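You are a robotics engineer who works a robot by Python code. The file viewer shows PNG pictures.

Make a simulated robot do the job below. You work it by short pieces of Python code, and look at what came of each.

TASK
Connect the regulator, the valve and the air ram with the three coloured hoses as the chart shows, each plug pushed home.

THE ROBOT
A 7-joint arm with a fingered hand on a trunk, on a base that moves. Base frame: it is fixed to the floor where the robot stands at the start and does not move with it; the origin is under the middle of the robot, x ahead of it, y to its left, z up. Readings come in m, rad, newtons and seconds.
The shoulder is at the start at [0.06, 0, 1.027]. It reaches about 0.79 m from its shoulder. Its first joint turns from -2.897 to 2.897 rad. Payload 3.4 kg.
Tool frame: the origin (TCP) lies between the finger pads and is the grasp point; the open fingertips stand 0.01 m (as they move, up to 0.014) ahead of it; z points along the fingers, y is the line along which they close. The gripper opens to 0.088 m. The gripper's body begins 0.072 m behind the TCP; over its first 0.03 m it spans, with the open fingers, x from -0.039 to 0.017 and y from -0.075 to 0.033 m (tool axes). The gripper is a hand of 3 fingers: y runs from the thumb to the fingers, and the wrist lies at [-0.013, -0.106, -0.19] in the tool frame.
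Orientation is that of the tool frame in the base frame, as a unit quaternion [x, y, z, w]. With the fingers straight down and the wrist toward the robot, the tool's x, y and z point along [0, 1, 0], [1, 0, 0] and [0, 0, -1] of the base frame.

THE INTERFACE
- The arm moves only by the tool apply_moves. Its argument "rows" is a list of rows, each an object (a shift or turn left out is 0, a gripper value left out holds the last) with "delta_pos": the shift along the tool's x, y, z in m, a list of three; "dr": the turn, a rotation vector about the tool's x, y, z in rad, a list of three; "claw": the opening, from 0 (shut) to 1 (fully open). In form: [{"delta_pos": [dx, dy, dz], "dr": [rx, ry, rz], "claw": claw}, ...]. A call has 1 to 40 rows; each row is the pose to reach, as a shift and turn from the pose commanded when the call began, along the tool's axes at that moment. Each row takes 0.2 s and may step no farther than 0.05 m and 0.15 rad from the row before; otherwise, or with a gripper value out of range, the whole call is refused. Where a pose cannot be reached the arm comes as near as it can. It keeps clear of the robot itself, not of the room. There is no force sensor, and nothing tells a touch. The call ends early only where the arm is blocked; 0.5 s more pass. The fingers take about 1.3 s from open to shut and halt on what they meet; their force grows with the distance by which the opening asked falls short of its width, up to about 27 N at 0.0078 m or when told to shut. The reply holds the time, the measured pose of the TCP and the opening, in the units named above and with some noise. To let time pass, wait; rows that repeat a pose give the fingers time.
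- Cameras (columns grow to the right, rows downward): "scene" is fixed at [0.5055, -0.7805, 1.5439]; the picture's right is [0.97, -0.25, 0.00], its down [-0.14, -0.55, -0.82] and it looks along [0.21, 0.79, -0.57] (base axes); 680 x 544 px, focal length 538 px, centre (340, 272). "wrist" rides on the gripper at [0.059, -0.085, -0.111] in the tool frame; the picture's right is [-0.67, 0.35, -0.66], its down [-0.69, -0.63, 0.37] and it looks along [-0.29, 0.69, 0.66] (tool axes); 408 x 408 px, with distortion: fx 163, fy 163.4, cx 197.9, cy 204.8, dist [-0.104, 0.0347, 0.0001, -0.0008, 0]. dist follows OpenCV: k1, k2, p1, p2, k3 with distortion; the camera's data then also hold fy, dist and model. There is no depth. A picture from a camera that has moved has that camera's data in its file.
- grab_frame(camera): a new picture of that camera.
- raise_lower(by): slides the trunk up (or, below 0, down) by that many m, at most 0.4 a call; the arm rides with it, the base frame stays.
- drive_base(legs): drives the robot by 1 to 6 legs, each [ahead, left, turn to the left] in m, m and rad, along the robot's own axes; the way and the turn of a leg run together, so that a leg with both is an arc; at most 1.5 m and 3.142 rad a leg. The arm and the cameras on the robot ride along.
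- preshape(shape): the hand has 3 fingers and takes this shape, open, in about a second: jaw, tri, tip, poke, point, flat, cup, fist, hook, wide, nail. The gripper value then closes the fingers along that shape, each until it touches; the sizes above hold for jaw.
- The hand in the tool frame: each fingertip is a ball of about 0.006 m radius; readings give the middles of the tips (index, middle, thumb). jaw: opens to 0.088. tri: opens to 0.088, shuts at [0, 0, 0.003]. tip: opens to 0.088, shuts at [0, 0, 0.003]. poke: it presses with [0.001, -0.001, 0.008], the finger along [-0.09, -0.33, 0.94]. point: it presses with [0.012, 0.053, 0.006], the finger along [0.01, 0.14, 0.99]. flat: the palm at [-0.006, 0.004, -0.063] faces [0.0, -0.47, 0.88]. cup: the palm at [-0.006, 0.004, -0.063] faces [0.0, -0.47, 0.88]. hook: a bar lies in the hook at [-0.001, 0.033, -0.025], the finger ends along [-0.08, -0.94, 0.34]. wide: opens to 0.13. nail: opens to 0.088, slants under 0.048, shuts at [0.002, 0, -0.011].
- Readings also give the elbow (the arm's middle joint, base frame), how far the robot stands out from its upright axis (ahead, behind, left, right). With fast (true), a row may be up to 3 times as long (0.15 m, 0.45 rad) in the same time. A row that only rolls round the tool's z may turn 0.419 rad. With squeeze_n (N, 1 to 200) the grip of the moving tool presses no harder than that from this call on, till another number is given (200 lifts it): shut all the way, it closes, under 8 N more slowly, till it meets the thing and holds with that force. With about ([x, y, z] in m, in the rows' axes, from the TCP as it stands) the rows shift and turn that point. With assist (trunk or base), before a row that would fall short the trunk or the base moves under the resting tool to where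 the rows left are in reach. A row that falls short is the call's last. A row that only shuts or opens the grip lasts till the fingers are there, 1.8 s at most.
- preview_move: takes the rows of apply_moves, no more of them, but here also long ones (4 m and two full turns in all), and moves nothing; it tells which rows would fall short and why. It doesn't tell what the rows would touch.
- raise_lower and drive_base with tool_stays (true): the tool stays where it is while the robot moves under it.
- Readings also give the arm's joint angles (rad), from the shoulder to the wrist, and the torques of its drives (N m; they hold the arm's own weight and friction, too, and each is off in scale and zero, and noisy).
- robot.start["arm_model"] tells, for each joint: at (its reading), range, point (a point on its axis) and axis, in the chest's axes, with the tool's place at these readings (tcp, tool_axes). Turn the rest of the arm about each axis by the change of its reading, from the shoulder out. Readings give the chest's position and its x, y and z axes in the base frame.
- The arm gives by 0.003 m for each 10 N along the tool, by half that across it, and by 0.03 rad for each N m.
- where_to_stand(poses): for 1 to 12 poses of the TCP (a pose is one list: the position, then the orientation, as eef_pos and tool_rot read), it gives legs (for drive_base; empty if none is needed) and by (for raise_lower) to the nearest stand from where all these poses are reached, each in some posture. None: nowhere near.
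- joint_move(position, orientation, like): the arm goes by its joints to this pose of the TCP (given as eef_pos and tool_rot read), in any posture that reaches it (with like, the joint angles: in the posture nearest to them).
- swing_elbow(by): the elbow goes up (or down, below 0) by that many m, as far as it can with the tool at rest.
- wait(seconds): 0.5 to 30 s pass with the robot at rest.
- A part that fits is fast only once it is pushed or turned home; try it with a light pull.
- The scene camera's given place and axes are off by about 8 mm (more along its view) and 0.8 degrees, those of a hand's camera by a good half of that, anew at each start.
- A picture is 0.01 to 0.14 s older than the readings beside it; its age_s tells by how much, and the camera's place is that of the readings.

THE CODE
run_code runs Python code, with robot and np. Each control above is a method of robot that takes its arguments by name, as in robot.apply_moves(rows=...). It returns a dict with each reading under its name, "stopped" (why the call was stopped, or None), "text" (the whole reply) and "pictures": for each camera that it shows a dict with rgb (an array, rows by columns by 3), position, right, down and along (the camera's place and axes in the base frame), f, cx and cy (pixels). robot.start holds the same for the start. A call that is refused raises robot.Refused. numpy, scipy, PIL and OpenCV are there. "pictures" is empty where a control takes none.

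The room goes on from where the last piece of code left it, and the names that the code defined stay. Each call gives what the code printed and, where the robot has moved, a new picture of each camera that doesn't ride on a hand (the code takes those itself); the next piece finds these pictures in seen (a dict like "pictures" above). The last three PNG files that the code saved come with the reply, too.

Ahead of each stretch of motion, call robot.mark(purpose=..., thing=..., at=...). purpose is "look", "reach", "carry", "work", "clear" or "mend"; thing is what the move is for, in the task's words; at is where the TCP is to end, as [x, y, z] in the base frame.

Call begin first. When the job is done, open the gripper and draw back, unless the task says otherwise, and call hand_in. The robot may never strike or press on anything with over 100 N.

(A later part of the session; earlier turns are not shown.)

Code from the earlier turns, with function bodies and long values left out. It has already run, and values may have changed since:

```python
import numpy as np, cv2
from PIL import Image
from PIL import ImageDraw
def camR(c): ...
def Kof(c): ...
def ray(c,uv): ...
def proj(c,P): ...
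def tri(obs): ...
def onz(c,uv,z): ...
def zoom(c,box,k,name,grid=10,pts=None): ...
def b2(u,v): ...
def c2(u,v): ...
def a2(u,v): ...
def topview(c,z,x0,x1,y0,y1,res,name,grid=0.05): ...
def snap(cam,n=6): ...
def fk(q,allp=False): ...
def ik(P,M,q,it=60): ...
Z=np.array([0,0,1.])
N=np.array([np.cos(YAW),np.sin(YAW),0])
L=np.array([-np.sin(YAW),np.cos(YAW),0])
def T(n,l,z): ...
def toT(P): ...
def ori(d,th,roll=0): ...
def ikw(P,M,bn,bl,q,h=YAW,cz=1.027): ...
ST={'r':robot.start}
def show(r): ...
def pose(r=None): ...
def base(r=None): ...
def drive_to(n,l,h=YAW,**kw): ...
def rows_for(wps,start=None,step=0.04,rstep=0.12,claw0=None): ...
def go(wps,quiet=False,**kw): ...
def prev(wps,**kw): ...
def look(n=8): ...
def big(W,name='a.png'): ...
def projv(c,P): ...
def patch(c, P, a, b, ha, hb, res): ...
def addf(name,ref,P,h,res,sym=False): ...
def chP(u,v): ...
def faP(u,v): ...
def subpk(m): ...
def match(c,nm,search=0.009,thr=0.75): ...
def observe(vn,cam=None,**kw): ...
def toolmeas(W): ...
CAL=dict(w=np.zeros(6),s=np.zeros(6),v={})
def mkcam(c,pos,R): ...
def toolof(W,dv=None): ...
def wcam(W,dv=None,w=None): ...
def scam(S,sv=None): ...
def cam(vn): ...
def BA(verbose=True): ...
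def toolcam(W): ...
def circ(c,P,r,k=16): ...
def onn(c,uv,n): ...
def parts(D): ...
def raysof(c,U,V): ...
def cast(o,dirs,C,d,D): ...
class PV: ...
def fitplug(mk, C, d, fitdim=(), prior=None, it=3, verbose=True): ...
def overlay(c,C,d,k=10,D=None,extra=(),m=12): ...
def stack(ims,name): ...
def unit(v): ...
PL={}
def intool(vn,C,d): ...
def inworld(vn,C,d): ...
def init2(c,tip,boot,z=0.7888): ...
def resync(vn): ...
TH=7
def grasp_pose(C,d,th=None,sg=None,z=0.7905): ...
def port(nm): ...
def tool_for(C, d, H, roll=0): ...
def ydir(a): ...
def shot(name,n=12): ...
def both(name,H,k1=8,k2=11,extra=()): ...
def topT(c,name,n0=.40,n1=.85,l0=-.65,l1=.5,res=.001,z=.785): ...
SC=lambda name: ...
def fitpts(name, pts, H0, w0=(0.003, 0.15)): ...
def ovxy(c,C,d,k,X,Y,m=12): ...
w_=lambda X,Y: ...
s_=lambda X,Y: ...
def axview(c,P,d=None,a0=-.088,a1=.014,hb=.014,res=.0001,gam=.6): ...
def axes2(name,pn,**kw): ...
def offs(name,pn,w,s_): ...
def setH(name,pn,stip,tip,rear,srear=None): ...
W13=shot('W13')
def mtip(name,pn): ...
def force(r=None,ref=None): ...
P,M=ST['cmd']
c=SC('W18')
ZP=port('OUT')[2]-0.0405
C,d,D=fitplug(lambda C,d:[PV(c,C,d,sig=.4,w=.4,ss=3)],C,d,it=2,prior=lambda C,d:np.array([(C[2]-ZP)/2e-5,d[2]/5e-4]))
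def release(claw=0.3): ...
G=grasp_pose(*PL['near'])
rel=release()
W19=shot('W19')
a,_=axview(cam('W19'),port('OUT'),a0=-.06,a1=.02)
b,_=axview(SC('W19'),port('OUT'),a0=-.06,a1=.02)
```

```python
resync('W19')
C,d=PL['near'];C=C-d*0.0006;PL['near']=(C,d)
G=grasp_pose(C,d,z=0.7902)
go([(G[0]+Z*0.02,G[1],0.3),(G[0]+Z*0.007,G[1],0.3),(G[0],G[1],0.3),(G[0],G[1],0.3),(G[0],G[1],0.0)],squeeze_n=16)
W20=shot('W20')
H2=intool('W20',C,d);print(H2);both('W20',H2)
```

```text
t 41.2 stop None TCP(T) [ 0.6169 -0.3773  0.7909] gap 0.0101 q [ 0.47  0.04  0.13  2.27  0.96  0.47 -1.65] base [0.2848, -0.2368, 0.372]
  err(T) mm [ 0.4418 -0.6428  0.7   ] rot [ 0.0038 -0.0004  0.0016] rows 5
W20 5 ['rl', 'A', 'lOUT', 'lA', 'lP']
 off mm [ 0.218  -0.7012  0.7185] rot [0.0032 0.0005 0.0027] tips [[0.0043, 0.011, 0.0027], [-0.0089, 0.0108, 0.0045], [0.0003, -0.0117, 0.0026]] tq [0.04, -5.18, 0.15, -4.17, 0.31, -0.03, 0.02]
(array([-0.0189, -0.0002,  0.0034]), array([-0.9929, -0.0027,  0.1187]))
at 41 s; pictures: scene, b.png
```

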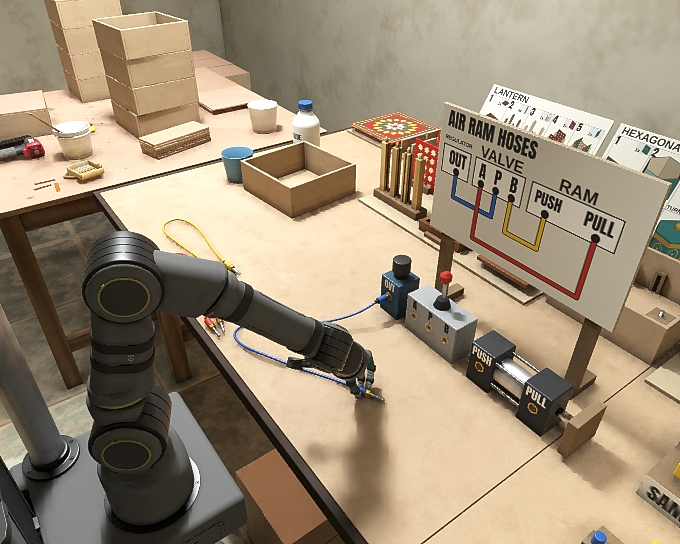

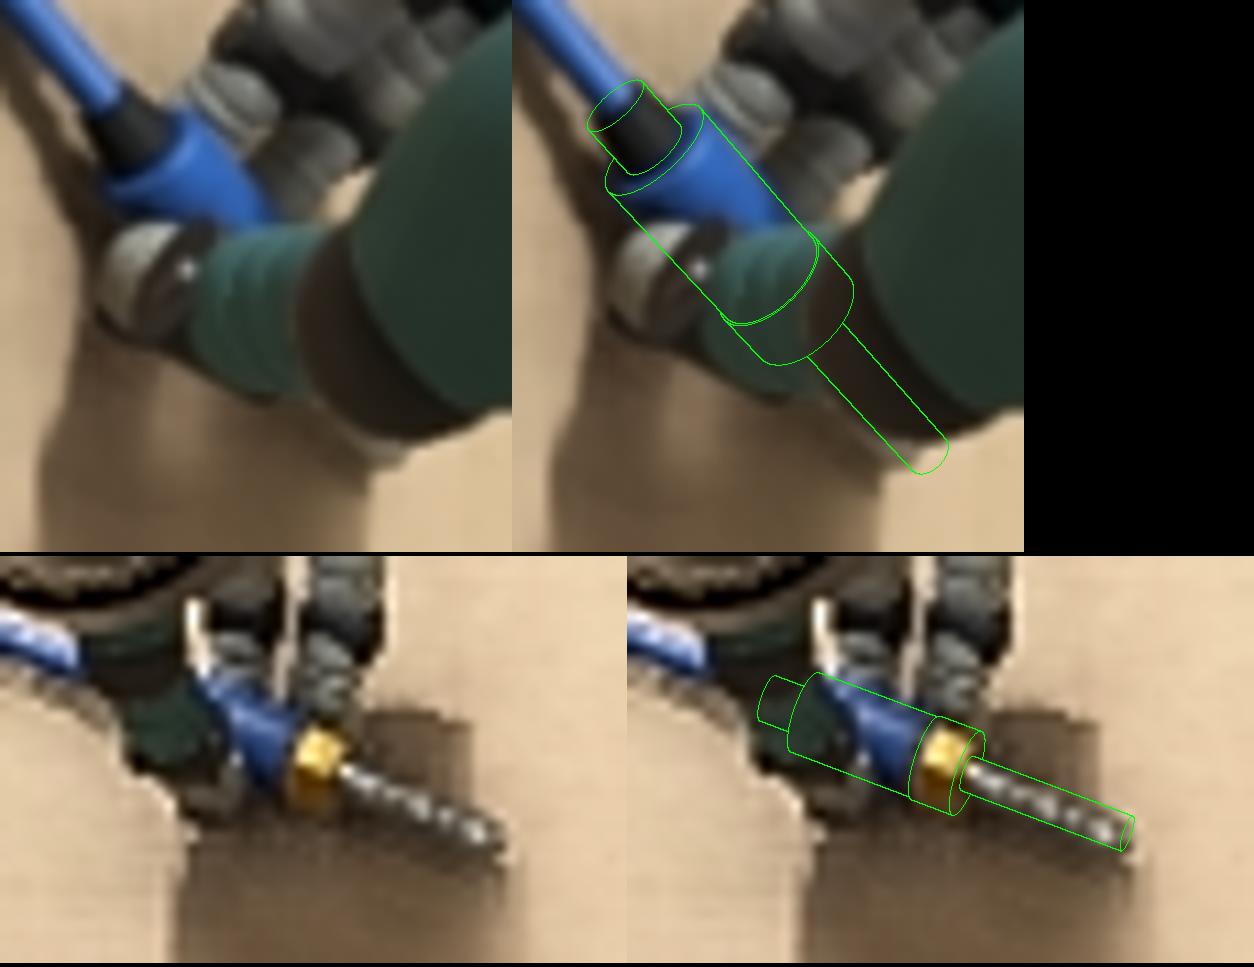

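```python
H=(H2[0]+np.array([0,-.0005,.001]),unit(H2[1]+np.array([0,-.01,.03])))
RO=-33
robot.mark(purpose='carry',thing='blue hose plug to valve P',at=list(tool_for(port('P'),N,H,RO)[0]))
P,M=ST['cmd']
wp=[(P+Z*0.012,M,0),tool_for(T(.66,-.392,.835),ydir(-54),H,-5),tool_for(T(.735,-.375,.838),ydir(-22),H,-22),tool_for(port('P')-N*.042,N,H,RO)]
prev(wp+[tool_for(port('P')+N*.013,N,H,RO)])
go(wp,step=0.025,rstep=0.1)
W21=shot('W21');big(W21,'c.png');both('W21',H,extra=[port('P')]);axes2('W21','P');mtip('W21','P')
```

```text
every row is in reach
fingertips at the last pose, as now bent (base frame): [[0.868, -0.035, 0.822], [0.88, -0.03, 0.823], [0.878, -0.05, 0.836]]
t 44.8 stop None TCP(T) [ 0.7454 -0.3532  0.8313] gap 0.0089 q [ 0.15  0.66  0.18  1.18 -0.04  1.2  -1.67] base [0.2848, -0.2368, 0.372]
  err(T) mm [ 0.2151 -0.7064 -0.0111] rot [ 0.0001 -0.0049 -0.0022] rows 15
W21 3 ['B', 'lP', 'lB']
 off mm [ 0.017  -0.1883 -0.4922] rot [-0.0013 -0.0033 -0.0007] tips [[0.0043, 0.011, 0.0027], [-0.009, 0.0105, 0.0035], [0.0015, -0.0104, 0.0021]] tq [-0.36, -10.93, 0.57, -4.41, -0.06, -0.12, -0.05]
w down [0.     0.9909 0.1343] s down [ 0.     -0.7877 -0.6161]
model tip [-12.8327  -0.1342  -0.4138] [ 1.     -0.0007  0.0033]
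at 45 s; pictures: scene, c.png, b.png, a.png
```

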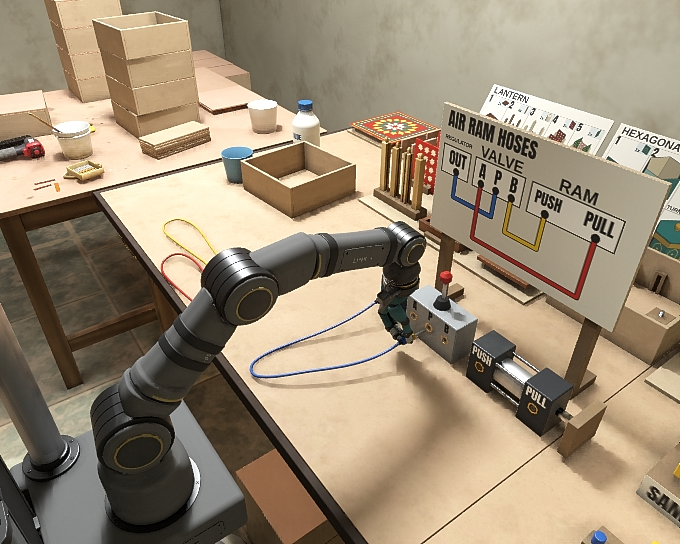

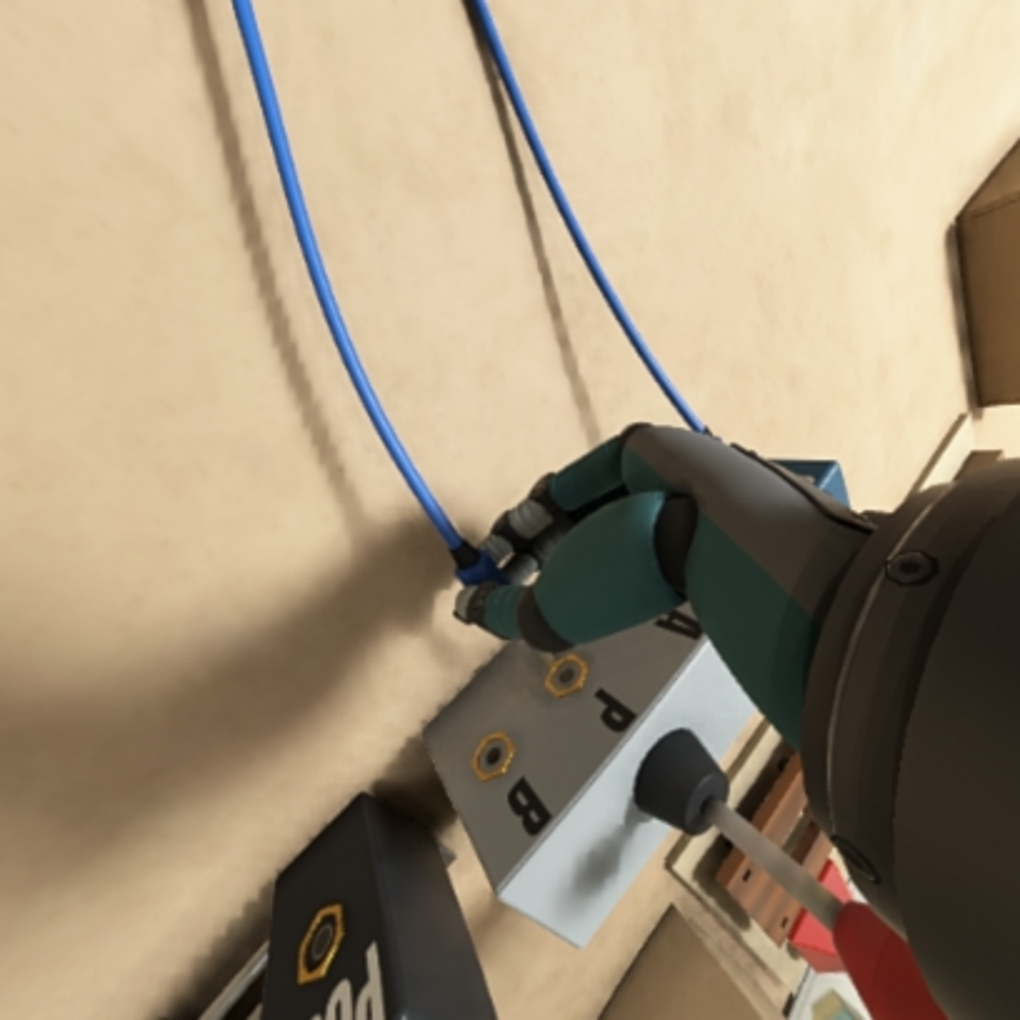

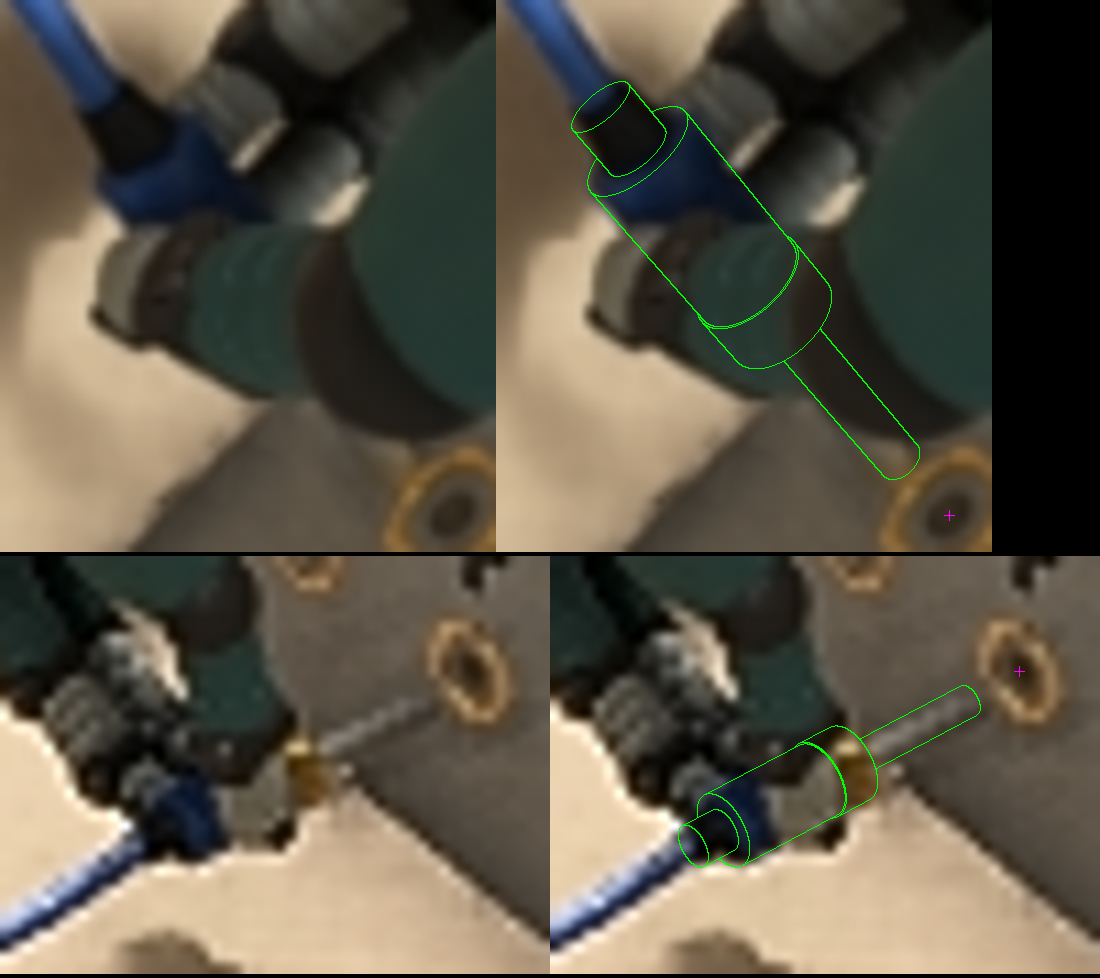

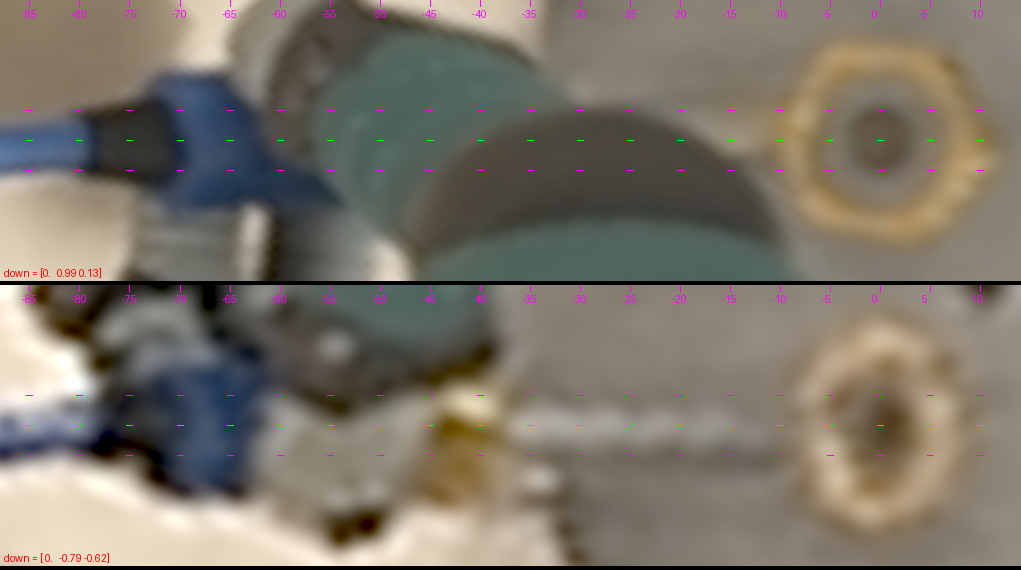

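```python
def axcon(name,pn,a0=-.042,a1=.006):
    ims=[]
    for c in(cam(name),SC(name)):
        P=port(pn);v=c['position']-P;v=unit(v-N*(v@N));b=np.cross(v,N)
        if b@Z>0 and abs(b@Z)>.3: b=-b
        res=.00005;im=patch(c,P+N*(a0+a1)/2,N,b,(a1-a0)/2,.009,res).astype(float)
        roi=im[60:-60,int((-.026-a0)/res):int((-.011-a0)/res)]
        lo,hi=np.percentile(roi.mean(2),[25 if 'dist' in c else 1,99]);lo-=6;hi+=6
        im=np.clip((im-roi.mean((0,1))+roi.mean()-lo)/(hi-lo),0,1)*255
        im=Image.fromarray(im.astype('u1'));D=ImageDraw.Draw(im);cy=(im.size[1]-1)/2
        for s_ in np.arange(np.ceil(a0/.005)*.005,a1,.005):
            x=(s_-a0)/res
            for o in(-.003,0,.003): D.line([x-4,cy+o/res,x+4,cy+o/res],fill=(0,255,0) if o==0 else (255,0,255))
            D.text((x-8,8),'%d'%round(s_*1000),fill=(255,0,255))
        ims.append(np.array(im))
    stack(ims,'b.png')
axcon('W21','P')
```

```text
at 45 s; pictures: b.png
```

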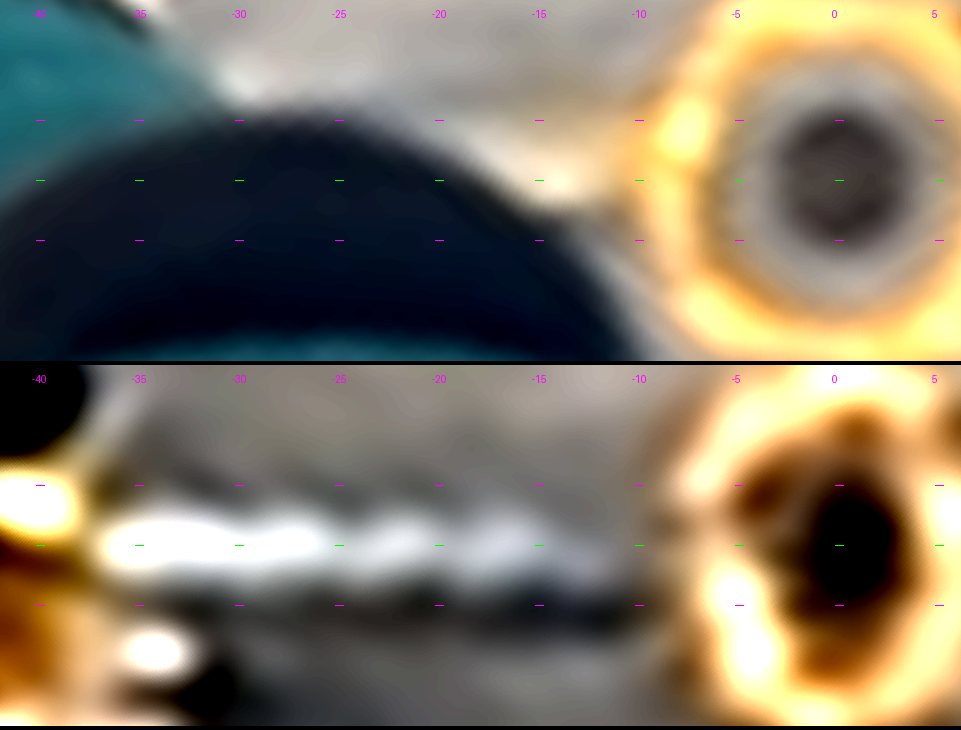

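```python
H=setH('W21','P',-12.2,(-1.1,1.2),(0.2,0.4));print(H)
resync('W21')
robot.mark(purpose='work',thing='blue hose plug into valve P',at=list(tool_for(port('P'),N,H,RO)[0]))
bias=T(0,.0004,-.0007)
go([tool_for(port('P')+bias-N*.034,N,H,RO),tool_for(port('P')+bias-N*.022,N,H,RO)],step=0.003)
W22=shot('W22');axes2('W22','P',a0=-.07,a1=.02);mtip('W22','P');print(force(ref=W21['r']));both('W22',H)
```

```text
tip [-12.2     -1.0234  -0.6393] dir [ 0.9997 -0.0229  0.0076]
(array([-0.0194, -0.0007,  0.005 ]), array([-0.9871, -0.0336,  0.1564]))
t 46.6 stop None TCP(T) [ 0.7649 -0.3536  0.8318] gap 0.009 q [ 0.14  0.77  0.18  1.   -0.05  1.29 -1.68] base [0.2848, -0.2368, 0.372]
  err(T) mm [ 0.5104 -1.1559  0.6669] rot [-0.0004  0.004  -0.0008] rows 7
W22 3 ['B', 'lP', 'lB']
 off mm [0.3635 0.0919 0.0601] rot [0.0001 0.0049 0.0011] tips [[0.0049, 0.0111, 0.0028], [-0.0101, 0.0105, 0.0029], [-0.0001, -0.0109, 0.0023]] tq [-0.22, -10.9, 0.48, -4.77, -0.01, 0.01, 0.05]
w down [-0.      0.9896  0.1435] s down [-0.     -0.7876 -0.6162]
model tip [ 7.2079  0.5653 -0.8209] [ 1.      0.0011 -0.0049]
[-0.7209  0.0217  0.9317]
at 47 s; pictures: scene, a.png, b.png
```

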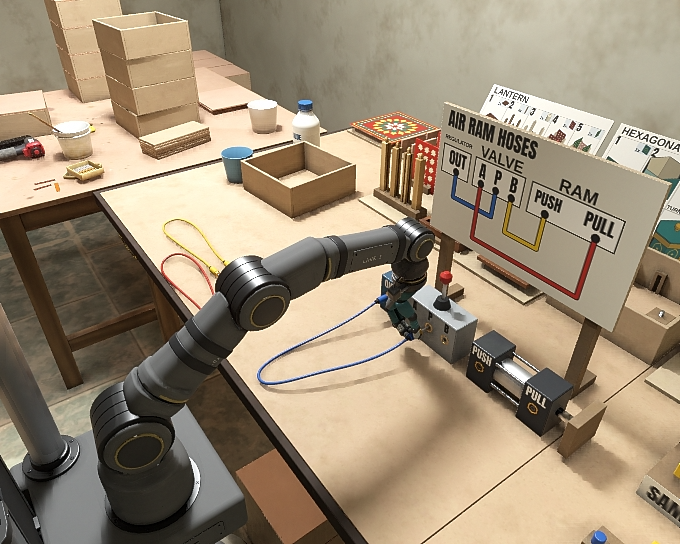

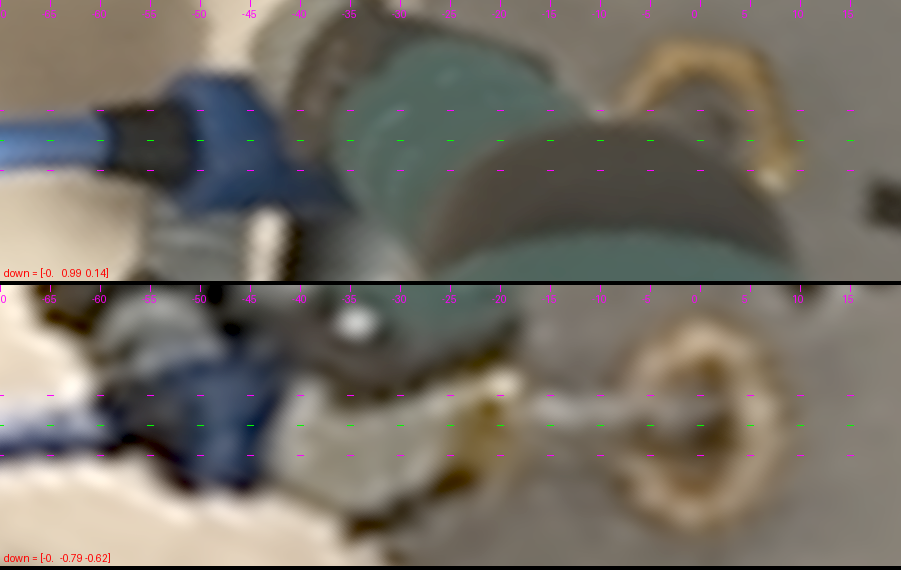

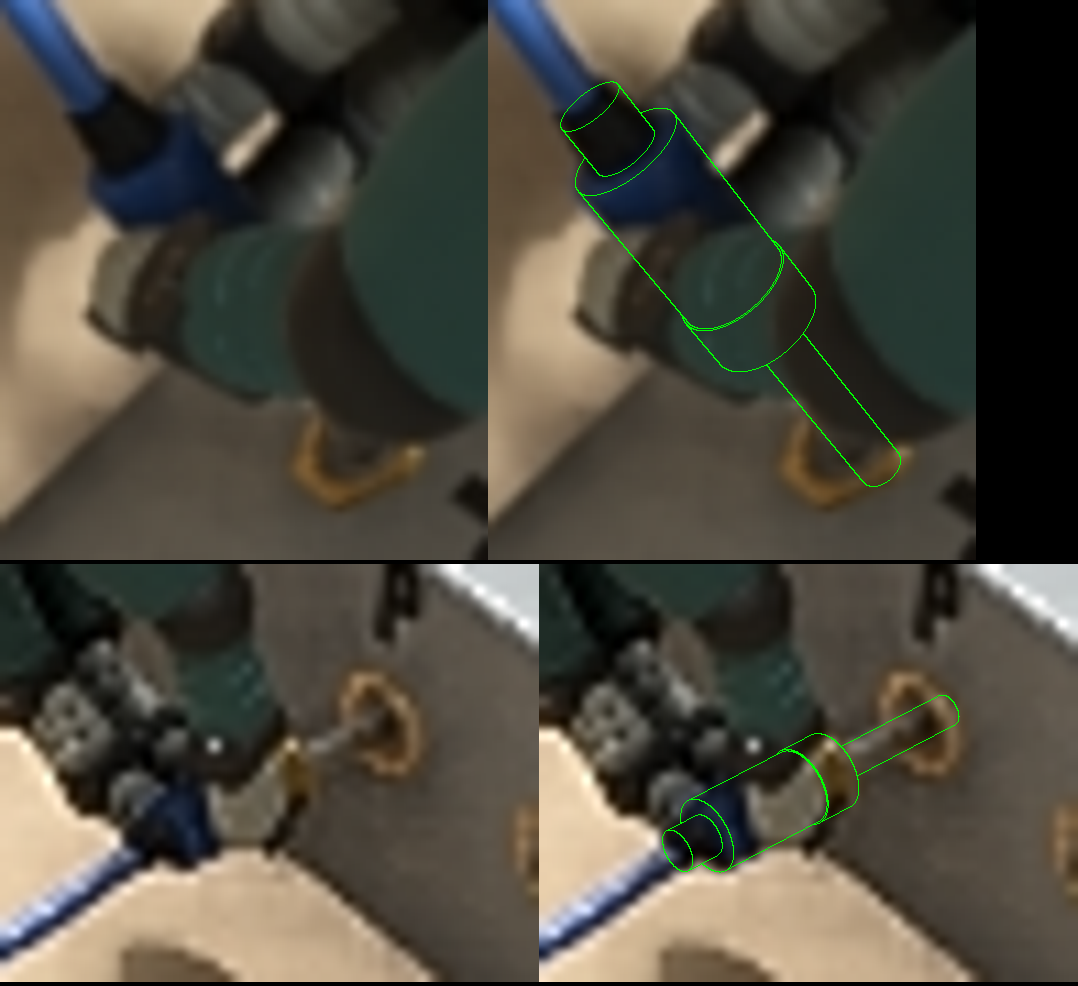

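```python
P,M=ST['cmd']
go([(P+T(.009,-.0003,0),M,0.0,.0045),(P+T(.032,-.0007,-.0003),M,0.0,.003)],squeeze_n=27)
W23=shot('W23');axes2('W23','P',a0=-.06,a1=.02);mtip('W23','P');print(force(ref=W22['r']));zoom(SC('W23'),(380,255,470,355),9,'b.png');big(W23,'c.png')
```

```text
t 49.2 stop None TCP(T) [ 0.7917 -0.3528  0.8326] gap 0.0077 q [ 0.1   0.98  0.17  0.63 -0.06  1.45 -1.69] base [0.2848, -0.2368, 0.372]
  err(T) mm [-4.7017  0.3549  1.7669] rot [-0.0013  0.0136  0.0024] rows 11
W23 3 ['lOUT', 'lB', 'PUSH']
 off mm [-5.2805  0.5753  0.8459] rot [-0.0016  0.0149  0.0021] tips [[0.0062, 0.0109, 0.0035], [-0.0094, 0.0106, 0.0031], [0.004, -0.011, 0.0018]] tq [0.05, -13.51, 0.48, -8.23, -0.43, -3.54, -0.56]
w down [-0.      0.9897  0.1434] s down [ 0.     -0.7876 -0.6161]
model tip [33.6425  0.2439 -0.8481] [ 0.9999  0.0021 -0.0149]
[16.4926 -1.5182  1.6376]
at 49 s; pictures: scene, a.png, b.png, c.png
```

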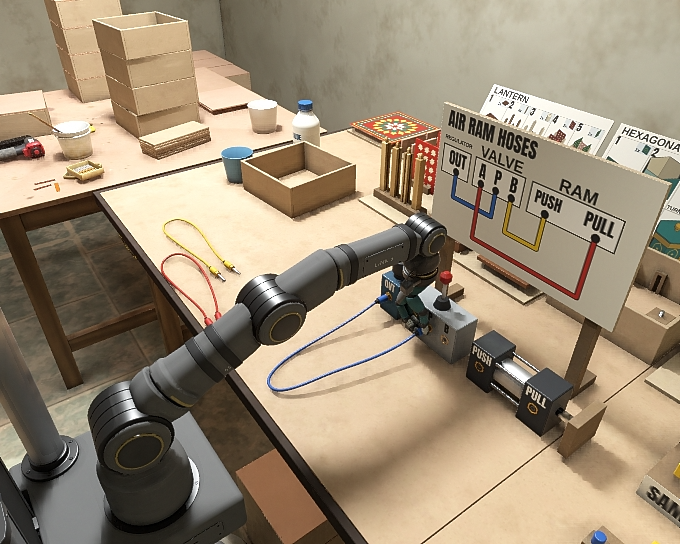

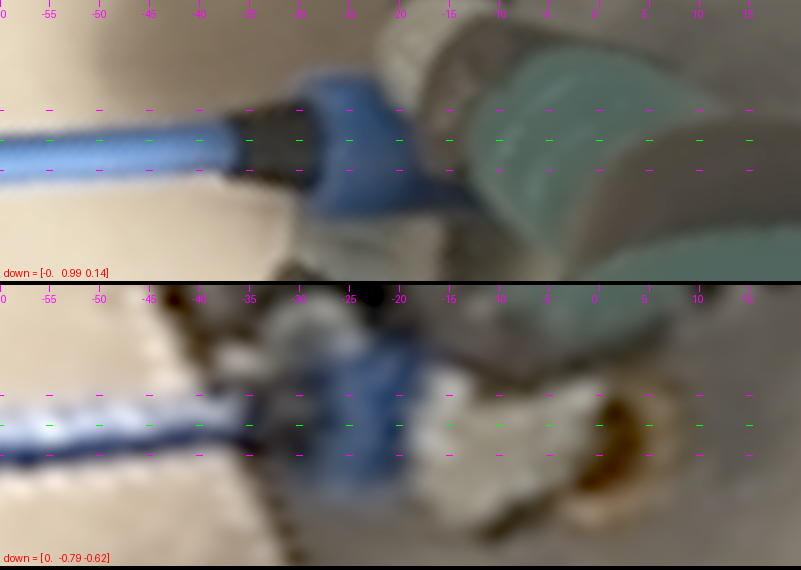

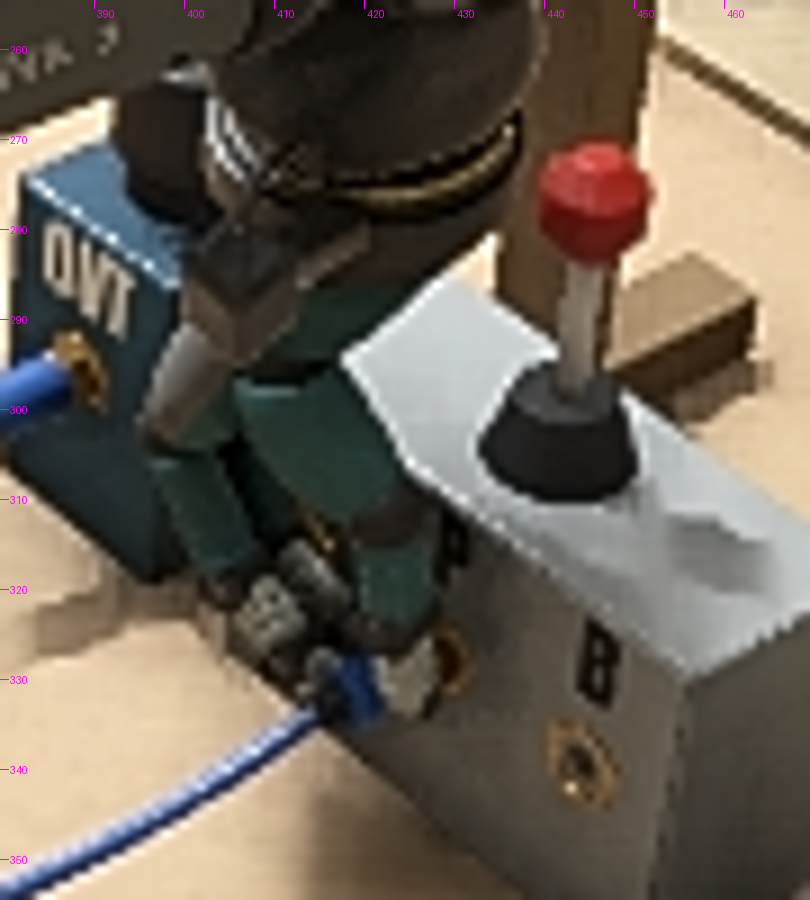

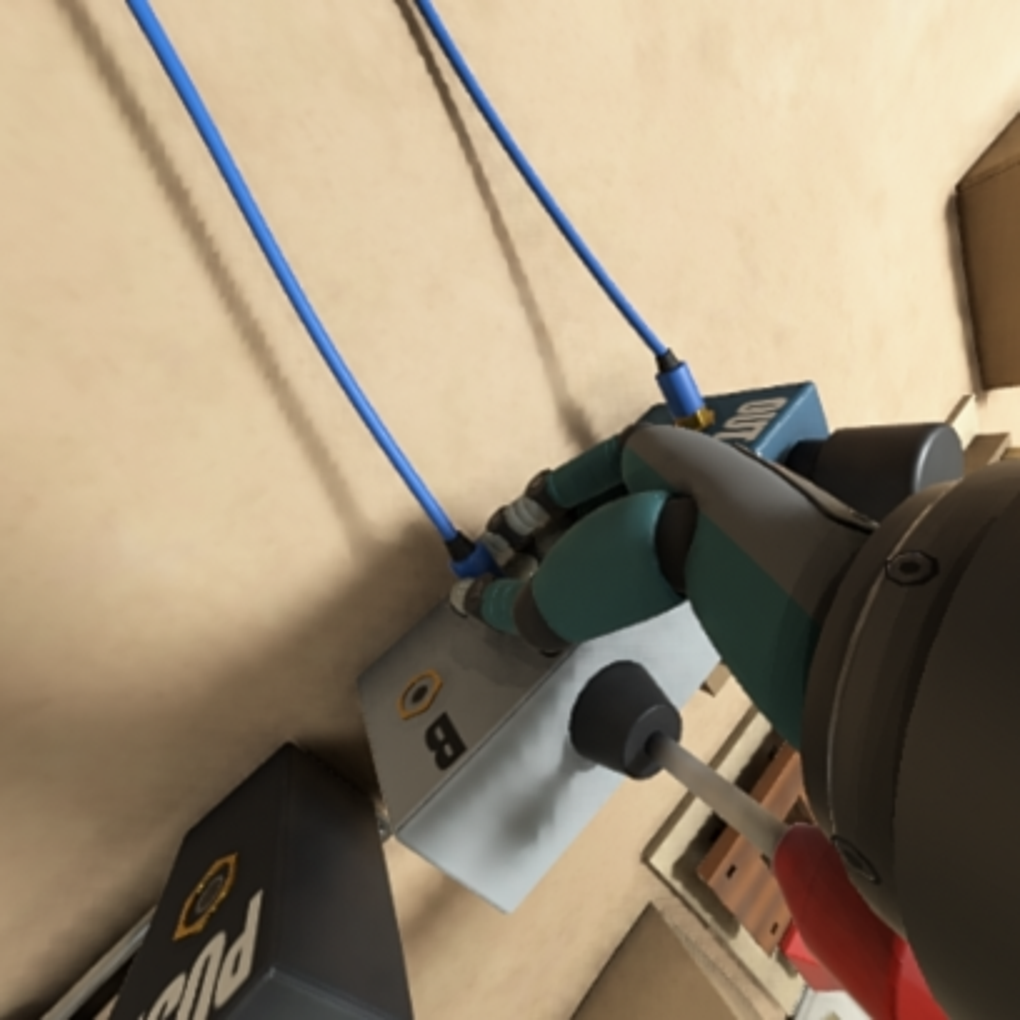

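```python
P,M=ST['cmd']
go([(P+T(-.0105,0,0),M,0.0)],step=0.004)
W24=shot('W24');axes2('W24','P',a0=-.06,a1=.02);mtip('W24','P');print(force(ref=W22['r']))
topT(SC('W19'),'b.png',.42,.66,-.16,.30,.0004,ZP)
zoom(SC('W24'),(150,205,270,345),7,'c.png')
```

```text
t 50.4 stop None TCP(T) [ 0.7891 -0.3525  0.8295] gap 0.0074 q [ 0.11  0.91  0.18  0.76 -0.06  1.38 -1.69] base [0.2851, -0.2367, 0.372]
  err(T) mm [ 3.2139  0.6019 -1.3331] rot [-0.0019 -0.0011  0.0031] rows 3
W24 3 ['lOUT', 'lB', 'PUSH']
 off mm [ 2.2541  0.4646 -0.0742] rot [-0.0021  0.0001  0.0021] tips [[0.0059, 0.011, 0.0034], [-0.01, 0.0113, 0.0026], [0.0003, -0.0102, 0.0024]] tq [0.07, -10.51, 0.58, -2.45, 0.24, 0.86, 0.19]
w down [-0.      0.9893  0.1459] s down [-0.     -0.7878 -0.6159]
model tip [30.845   0.1455 -1.0878] [ 1.      0.0021 -0.0001]
[-4.0586  0.4763 -2.7013]
at 50 s; pictures: scene, a.png, b.png, c.png
```

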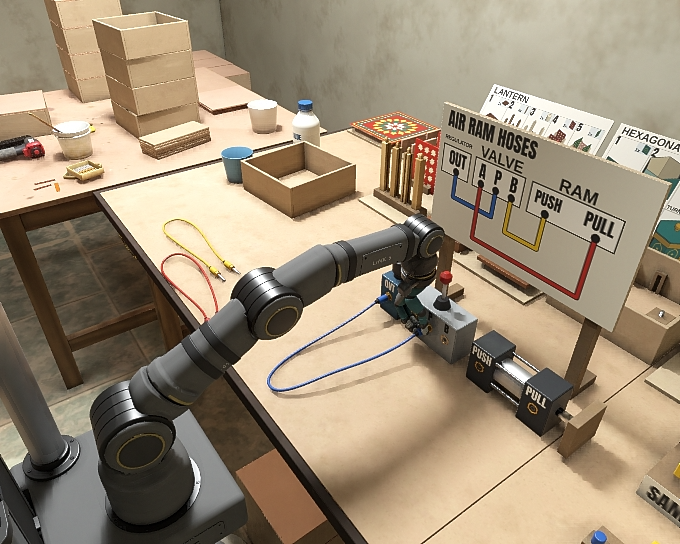

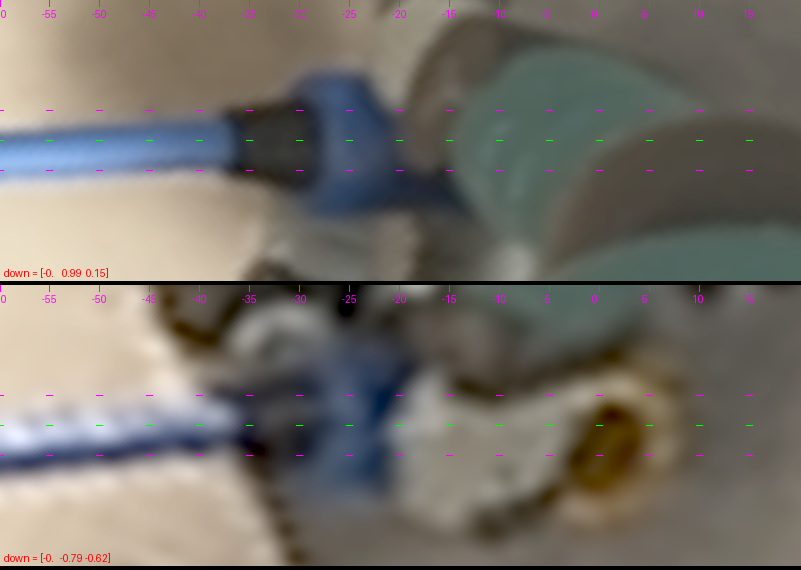

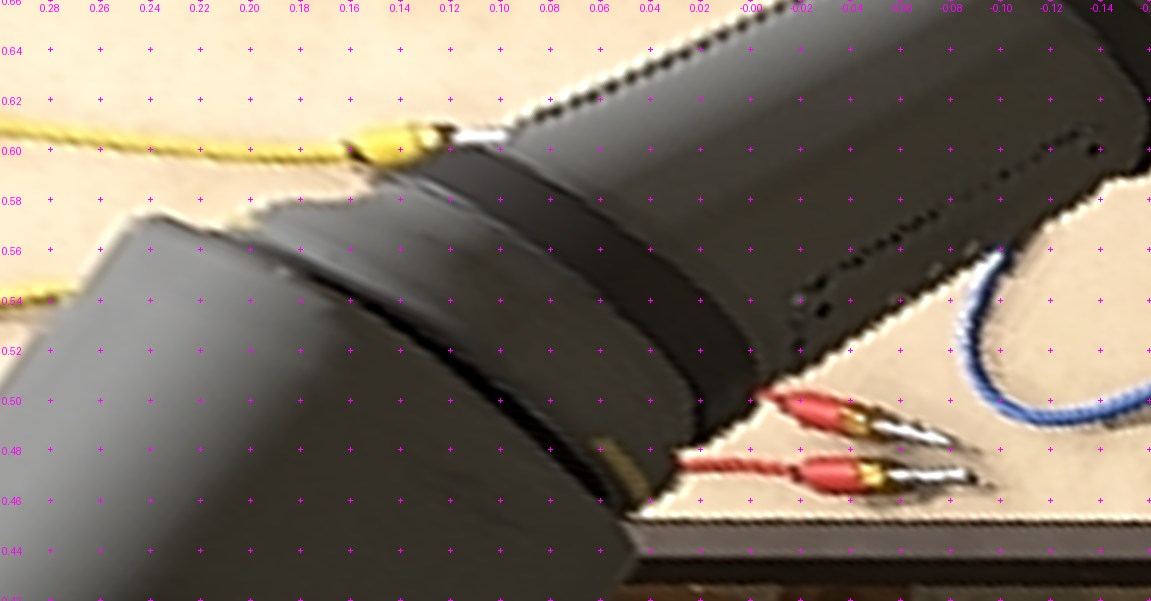

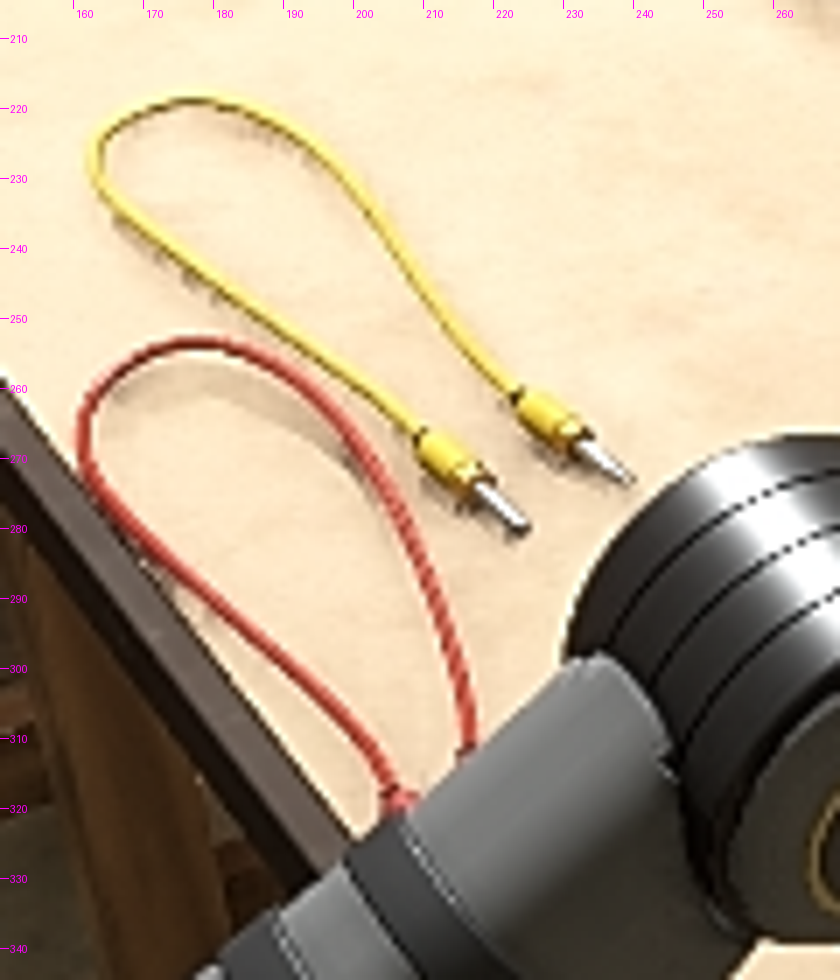

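```python
c=SC('W24');ims=[]
def fit_table(cs,tip,boot,it=2):
    C,d=init2(cs[0],tip,boot,ZP)
    C,d,D=fitplug(lambda C,d:[PV(c,C,d,sig=.4,w=.4,ss=3) if 'dist' not in c else PV(c,C,d,ss=3) for c in cs],C,d,it=it,prior=lambda C,d:np.array([(C[2]-ZP)/2e-5,d[2]/5e-4]))
    print(toT(C),toT(d),np.degrees(np.arctan2(d@L,d@N)));return C,d
PL['yfar']=fit_table([c],(239.3,273.3),(222,260.2));PL['ynear']=fit_table([c],(224.3,280),(208.3,265.6))
stack([overlay(c,*PL['yfar'],10),overlay(c,*PL['ynear'],10)],'a.png')
# finger joints in the tool frame, from the last scene picture
P,M=toolof(W23,CAL['v']['W23'])
for nm,uv,x in[('tip',(416.1,328.9),.006),('pad2',(410,322.8),.007),('PIP',(405,320),.008),('MCP',(397.8,303.9),.008),('thumbtip',(424.5,330.5),.004),('thumbIP',(424,324),.003),('thumbMCP',(423.5,311.5),0)]:
    o,dd=ray(SC('W23'),uv);o=M.T@(o-P);dd=M.T@dd;print(nm,o+dd*(x-o[0])/dd[0])
G=grasp_pose(*PL['yfar'])
r=ST['r']
for cz in(0.906,0.98):
    for bl in(-.323,-.25):
        print(cz,bl,ikw(G[0],G[1],0.181,bl,[-0.8,1.0,0.3,1.0,-1.2,1.2,1.2],cz=cz))
    for bl in(-.323,-.40,-.45): print(' B',bl,ikw(*tool_for(port('B')+N*.012,N,H,0),0.178,bl,r['joint angles'],cz=cz))
```

```text
rms [np.float64(32.7)] sd mm [0.1574 0.1985 0.0199 0.2191 0.0323] {}
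[0.6019 0.1275 0.7897] [ 0.0884 -0.9961 -0.0001] -84.92959654767046
rms [np.float64(33.3)] sd mm [0.0965 0.1684 0.02   0.1359 0.0227] {}
[0.5624 0.1246 0.7897] [ 0.0726 -0.9974 -0.0001] -85.83829907907977
tip [ 0.006   0.0105 -0.0038]
pad2 [ 0.007   0.0194 -0.0184]
PIP [ 0.008   0.0298 -0.0254]
MCP [ 0.008   0.0288 -0.0628]
thumbtip [ 0.004  -0.0104  0.0006]
thumbIP [ 0.003  -0.0165 -0.0138]
thumbMCP [ 0.     -0.028  -0.0403]
0.906 -0.323 (array([-0.867 ,  0.9569,  0.4385,  0.9443, -1.0515,  1.1996,  1.3239]), np.float64(5.845475245984831e-06))
0.906 -0.25 (array([-0.7023,  0.6738,  0.4333,  1.4265, -1.0467,  1.0207,  1.434 ]), np.float64(7.115700876548987e-07))
 B -0.323 (array([ 0.3653,  1.2712,  0.4102,  0.2009,  0.2664,  1.7199, -1.8483]), np.float64(0.011382920056216148))
 B -0.4 (array([ 0.3131,  1.081 ,  0.4123,  0.5649,  0.2992,  1.4965, -1.7918]), np.float64(1.2347748116893498e-05))
 B -0.45 (array([ 0.255 ,  1.014 ,  0.4245,  0.6931,  0.302 ,  1.3884, -1.7375]), np.float64(7.524271819130787e-05))
0.98 -0.323 (array([-0.8771,  1.064 ,  0.4001,  0.9945, -1.1134,  1.0864,  1.4464]), np.float64(3.02728592475414e-06))
0.98 -0.25 (array([-0.743 ,  0.8031,  0.3705,  1.4624, -1.1588,  0.914 ,  1.594 ]), np.float64(6.542947622109295e-06))
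 B -0.323 (array([ 0.3706,  1.3769,  0.3888,  0.2405,  0.2758,  1.6114, -1.9331]), np.float64(0.0013208616886367433))
 B -0.4 (array([ 0.3498,  1.1229,  0.4185,  0.7415,  0.2957,  1.3163, -1.8938]), np.float64(1.801943583975846e-05))
 B -0.45 (array([ 0.285 ,  1.0761,  0.4324,  0.8345,  0.2986,  1.2215, -1.835 ]), np.float64(8.85889794736293e-06))
at 50 s; pictures: a.png
```

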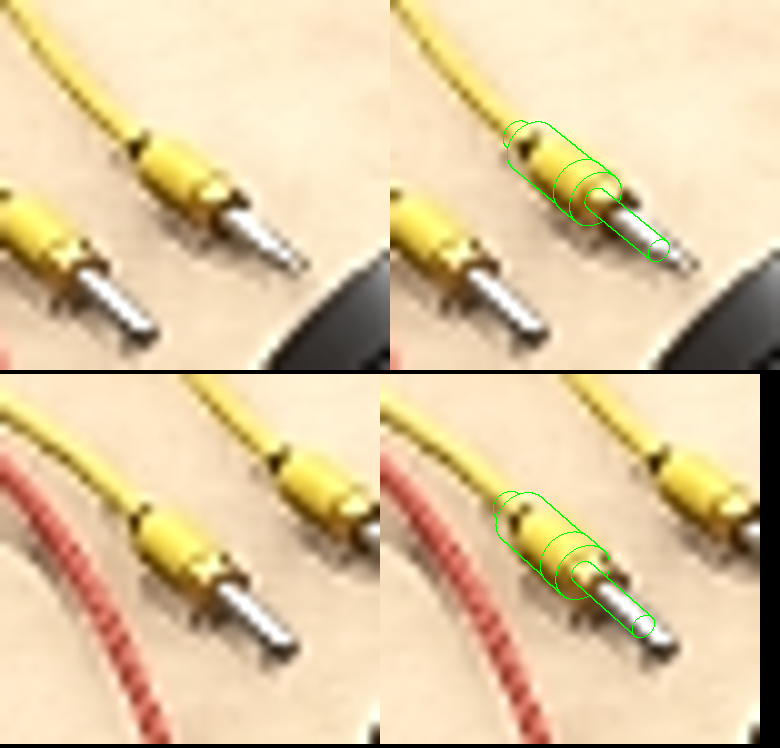

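```python
for k in('yfar','ynear'): PL[k]=(PL[k][0]+PL[k][1]*0.008,PL[k][1])
G=grasp_pose(*PL['yfar'])
rel=release()
mid=(T(.68,-.13,.91),ori(ydir(-42),TH,-15),0.3)
prev(rel+[mid,(G[0]+Z*0.06,G[1],0.3),(G[0],G[1],0.3)])
robot.mark(purpose='clear',thing='blue hose plug in valve P',at=list(rel[-1][0]))
go(rel)
robot.mark(purpose='reach',thing='yellow hose plug',at=list(G[0]))
go([mid,(G[0]+Z*0.06,G[1],0.3)],step=0.045)
W25=shot('W25');big(W25)
stack([overlay(cam('W25'),*PL['yfar'],8),overlay(cam('W25'),*PL['ynear'],7)],'b.png')
```

```text
every row is in reach
fingertips at the last pose, as now bent (base frame): [[0.518, 0.356, 0.787], [0.525, 0.342, 0.789], [0.502, 0.343, 0.789]]
t 51.7 stop None TCP(T) [ 0.7644 -0.3348  0.859 ] gap 0.0242 q [ 0.1   0.75  0.18  0.94 -0.05  1.36 -1.65] base [0.2848, -0.2368, 0.372]
  err(T) mm [ 1.9965 -0.414  -0.914 ] rot [-0.0007  0.0021 -0.0003] rows 3
t 55.1 stop None TCP(T) [0.6006 0.1392 0.8537] gap 0.0242 q [-1.09  0.83 -0.06  0.89 -0.59  1.17  1.09] base [0.2848, -0.2368, 0.372]
  err(T) mm [-0.6056 -0.0973  3.2   ] rot [-0.0056  0.0002  0.0008] rows 14
W25 1 ['PUSH']
 off mm [-0.2489 -0.7283  2.0853] rot [-0.0029  0.0002  0.0019] tips [[0.005, 0.0195, 0.0048], [-0.0094, 0.019, 0.0029], [0.0, -0.0201, 0.0036]] tq [-0.2, -11.86, -0.44, -4.54, -0.41, -0.2, 0.05]
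at 55 s; pictures: scene, a.png, b.png
```

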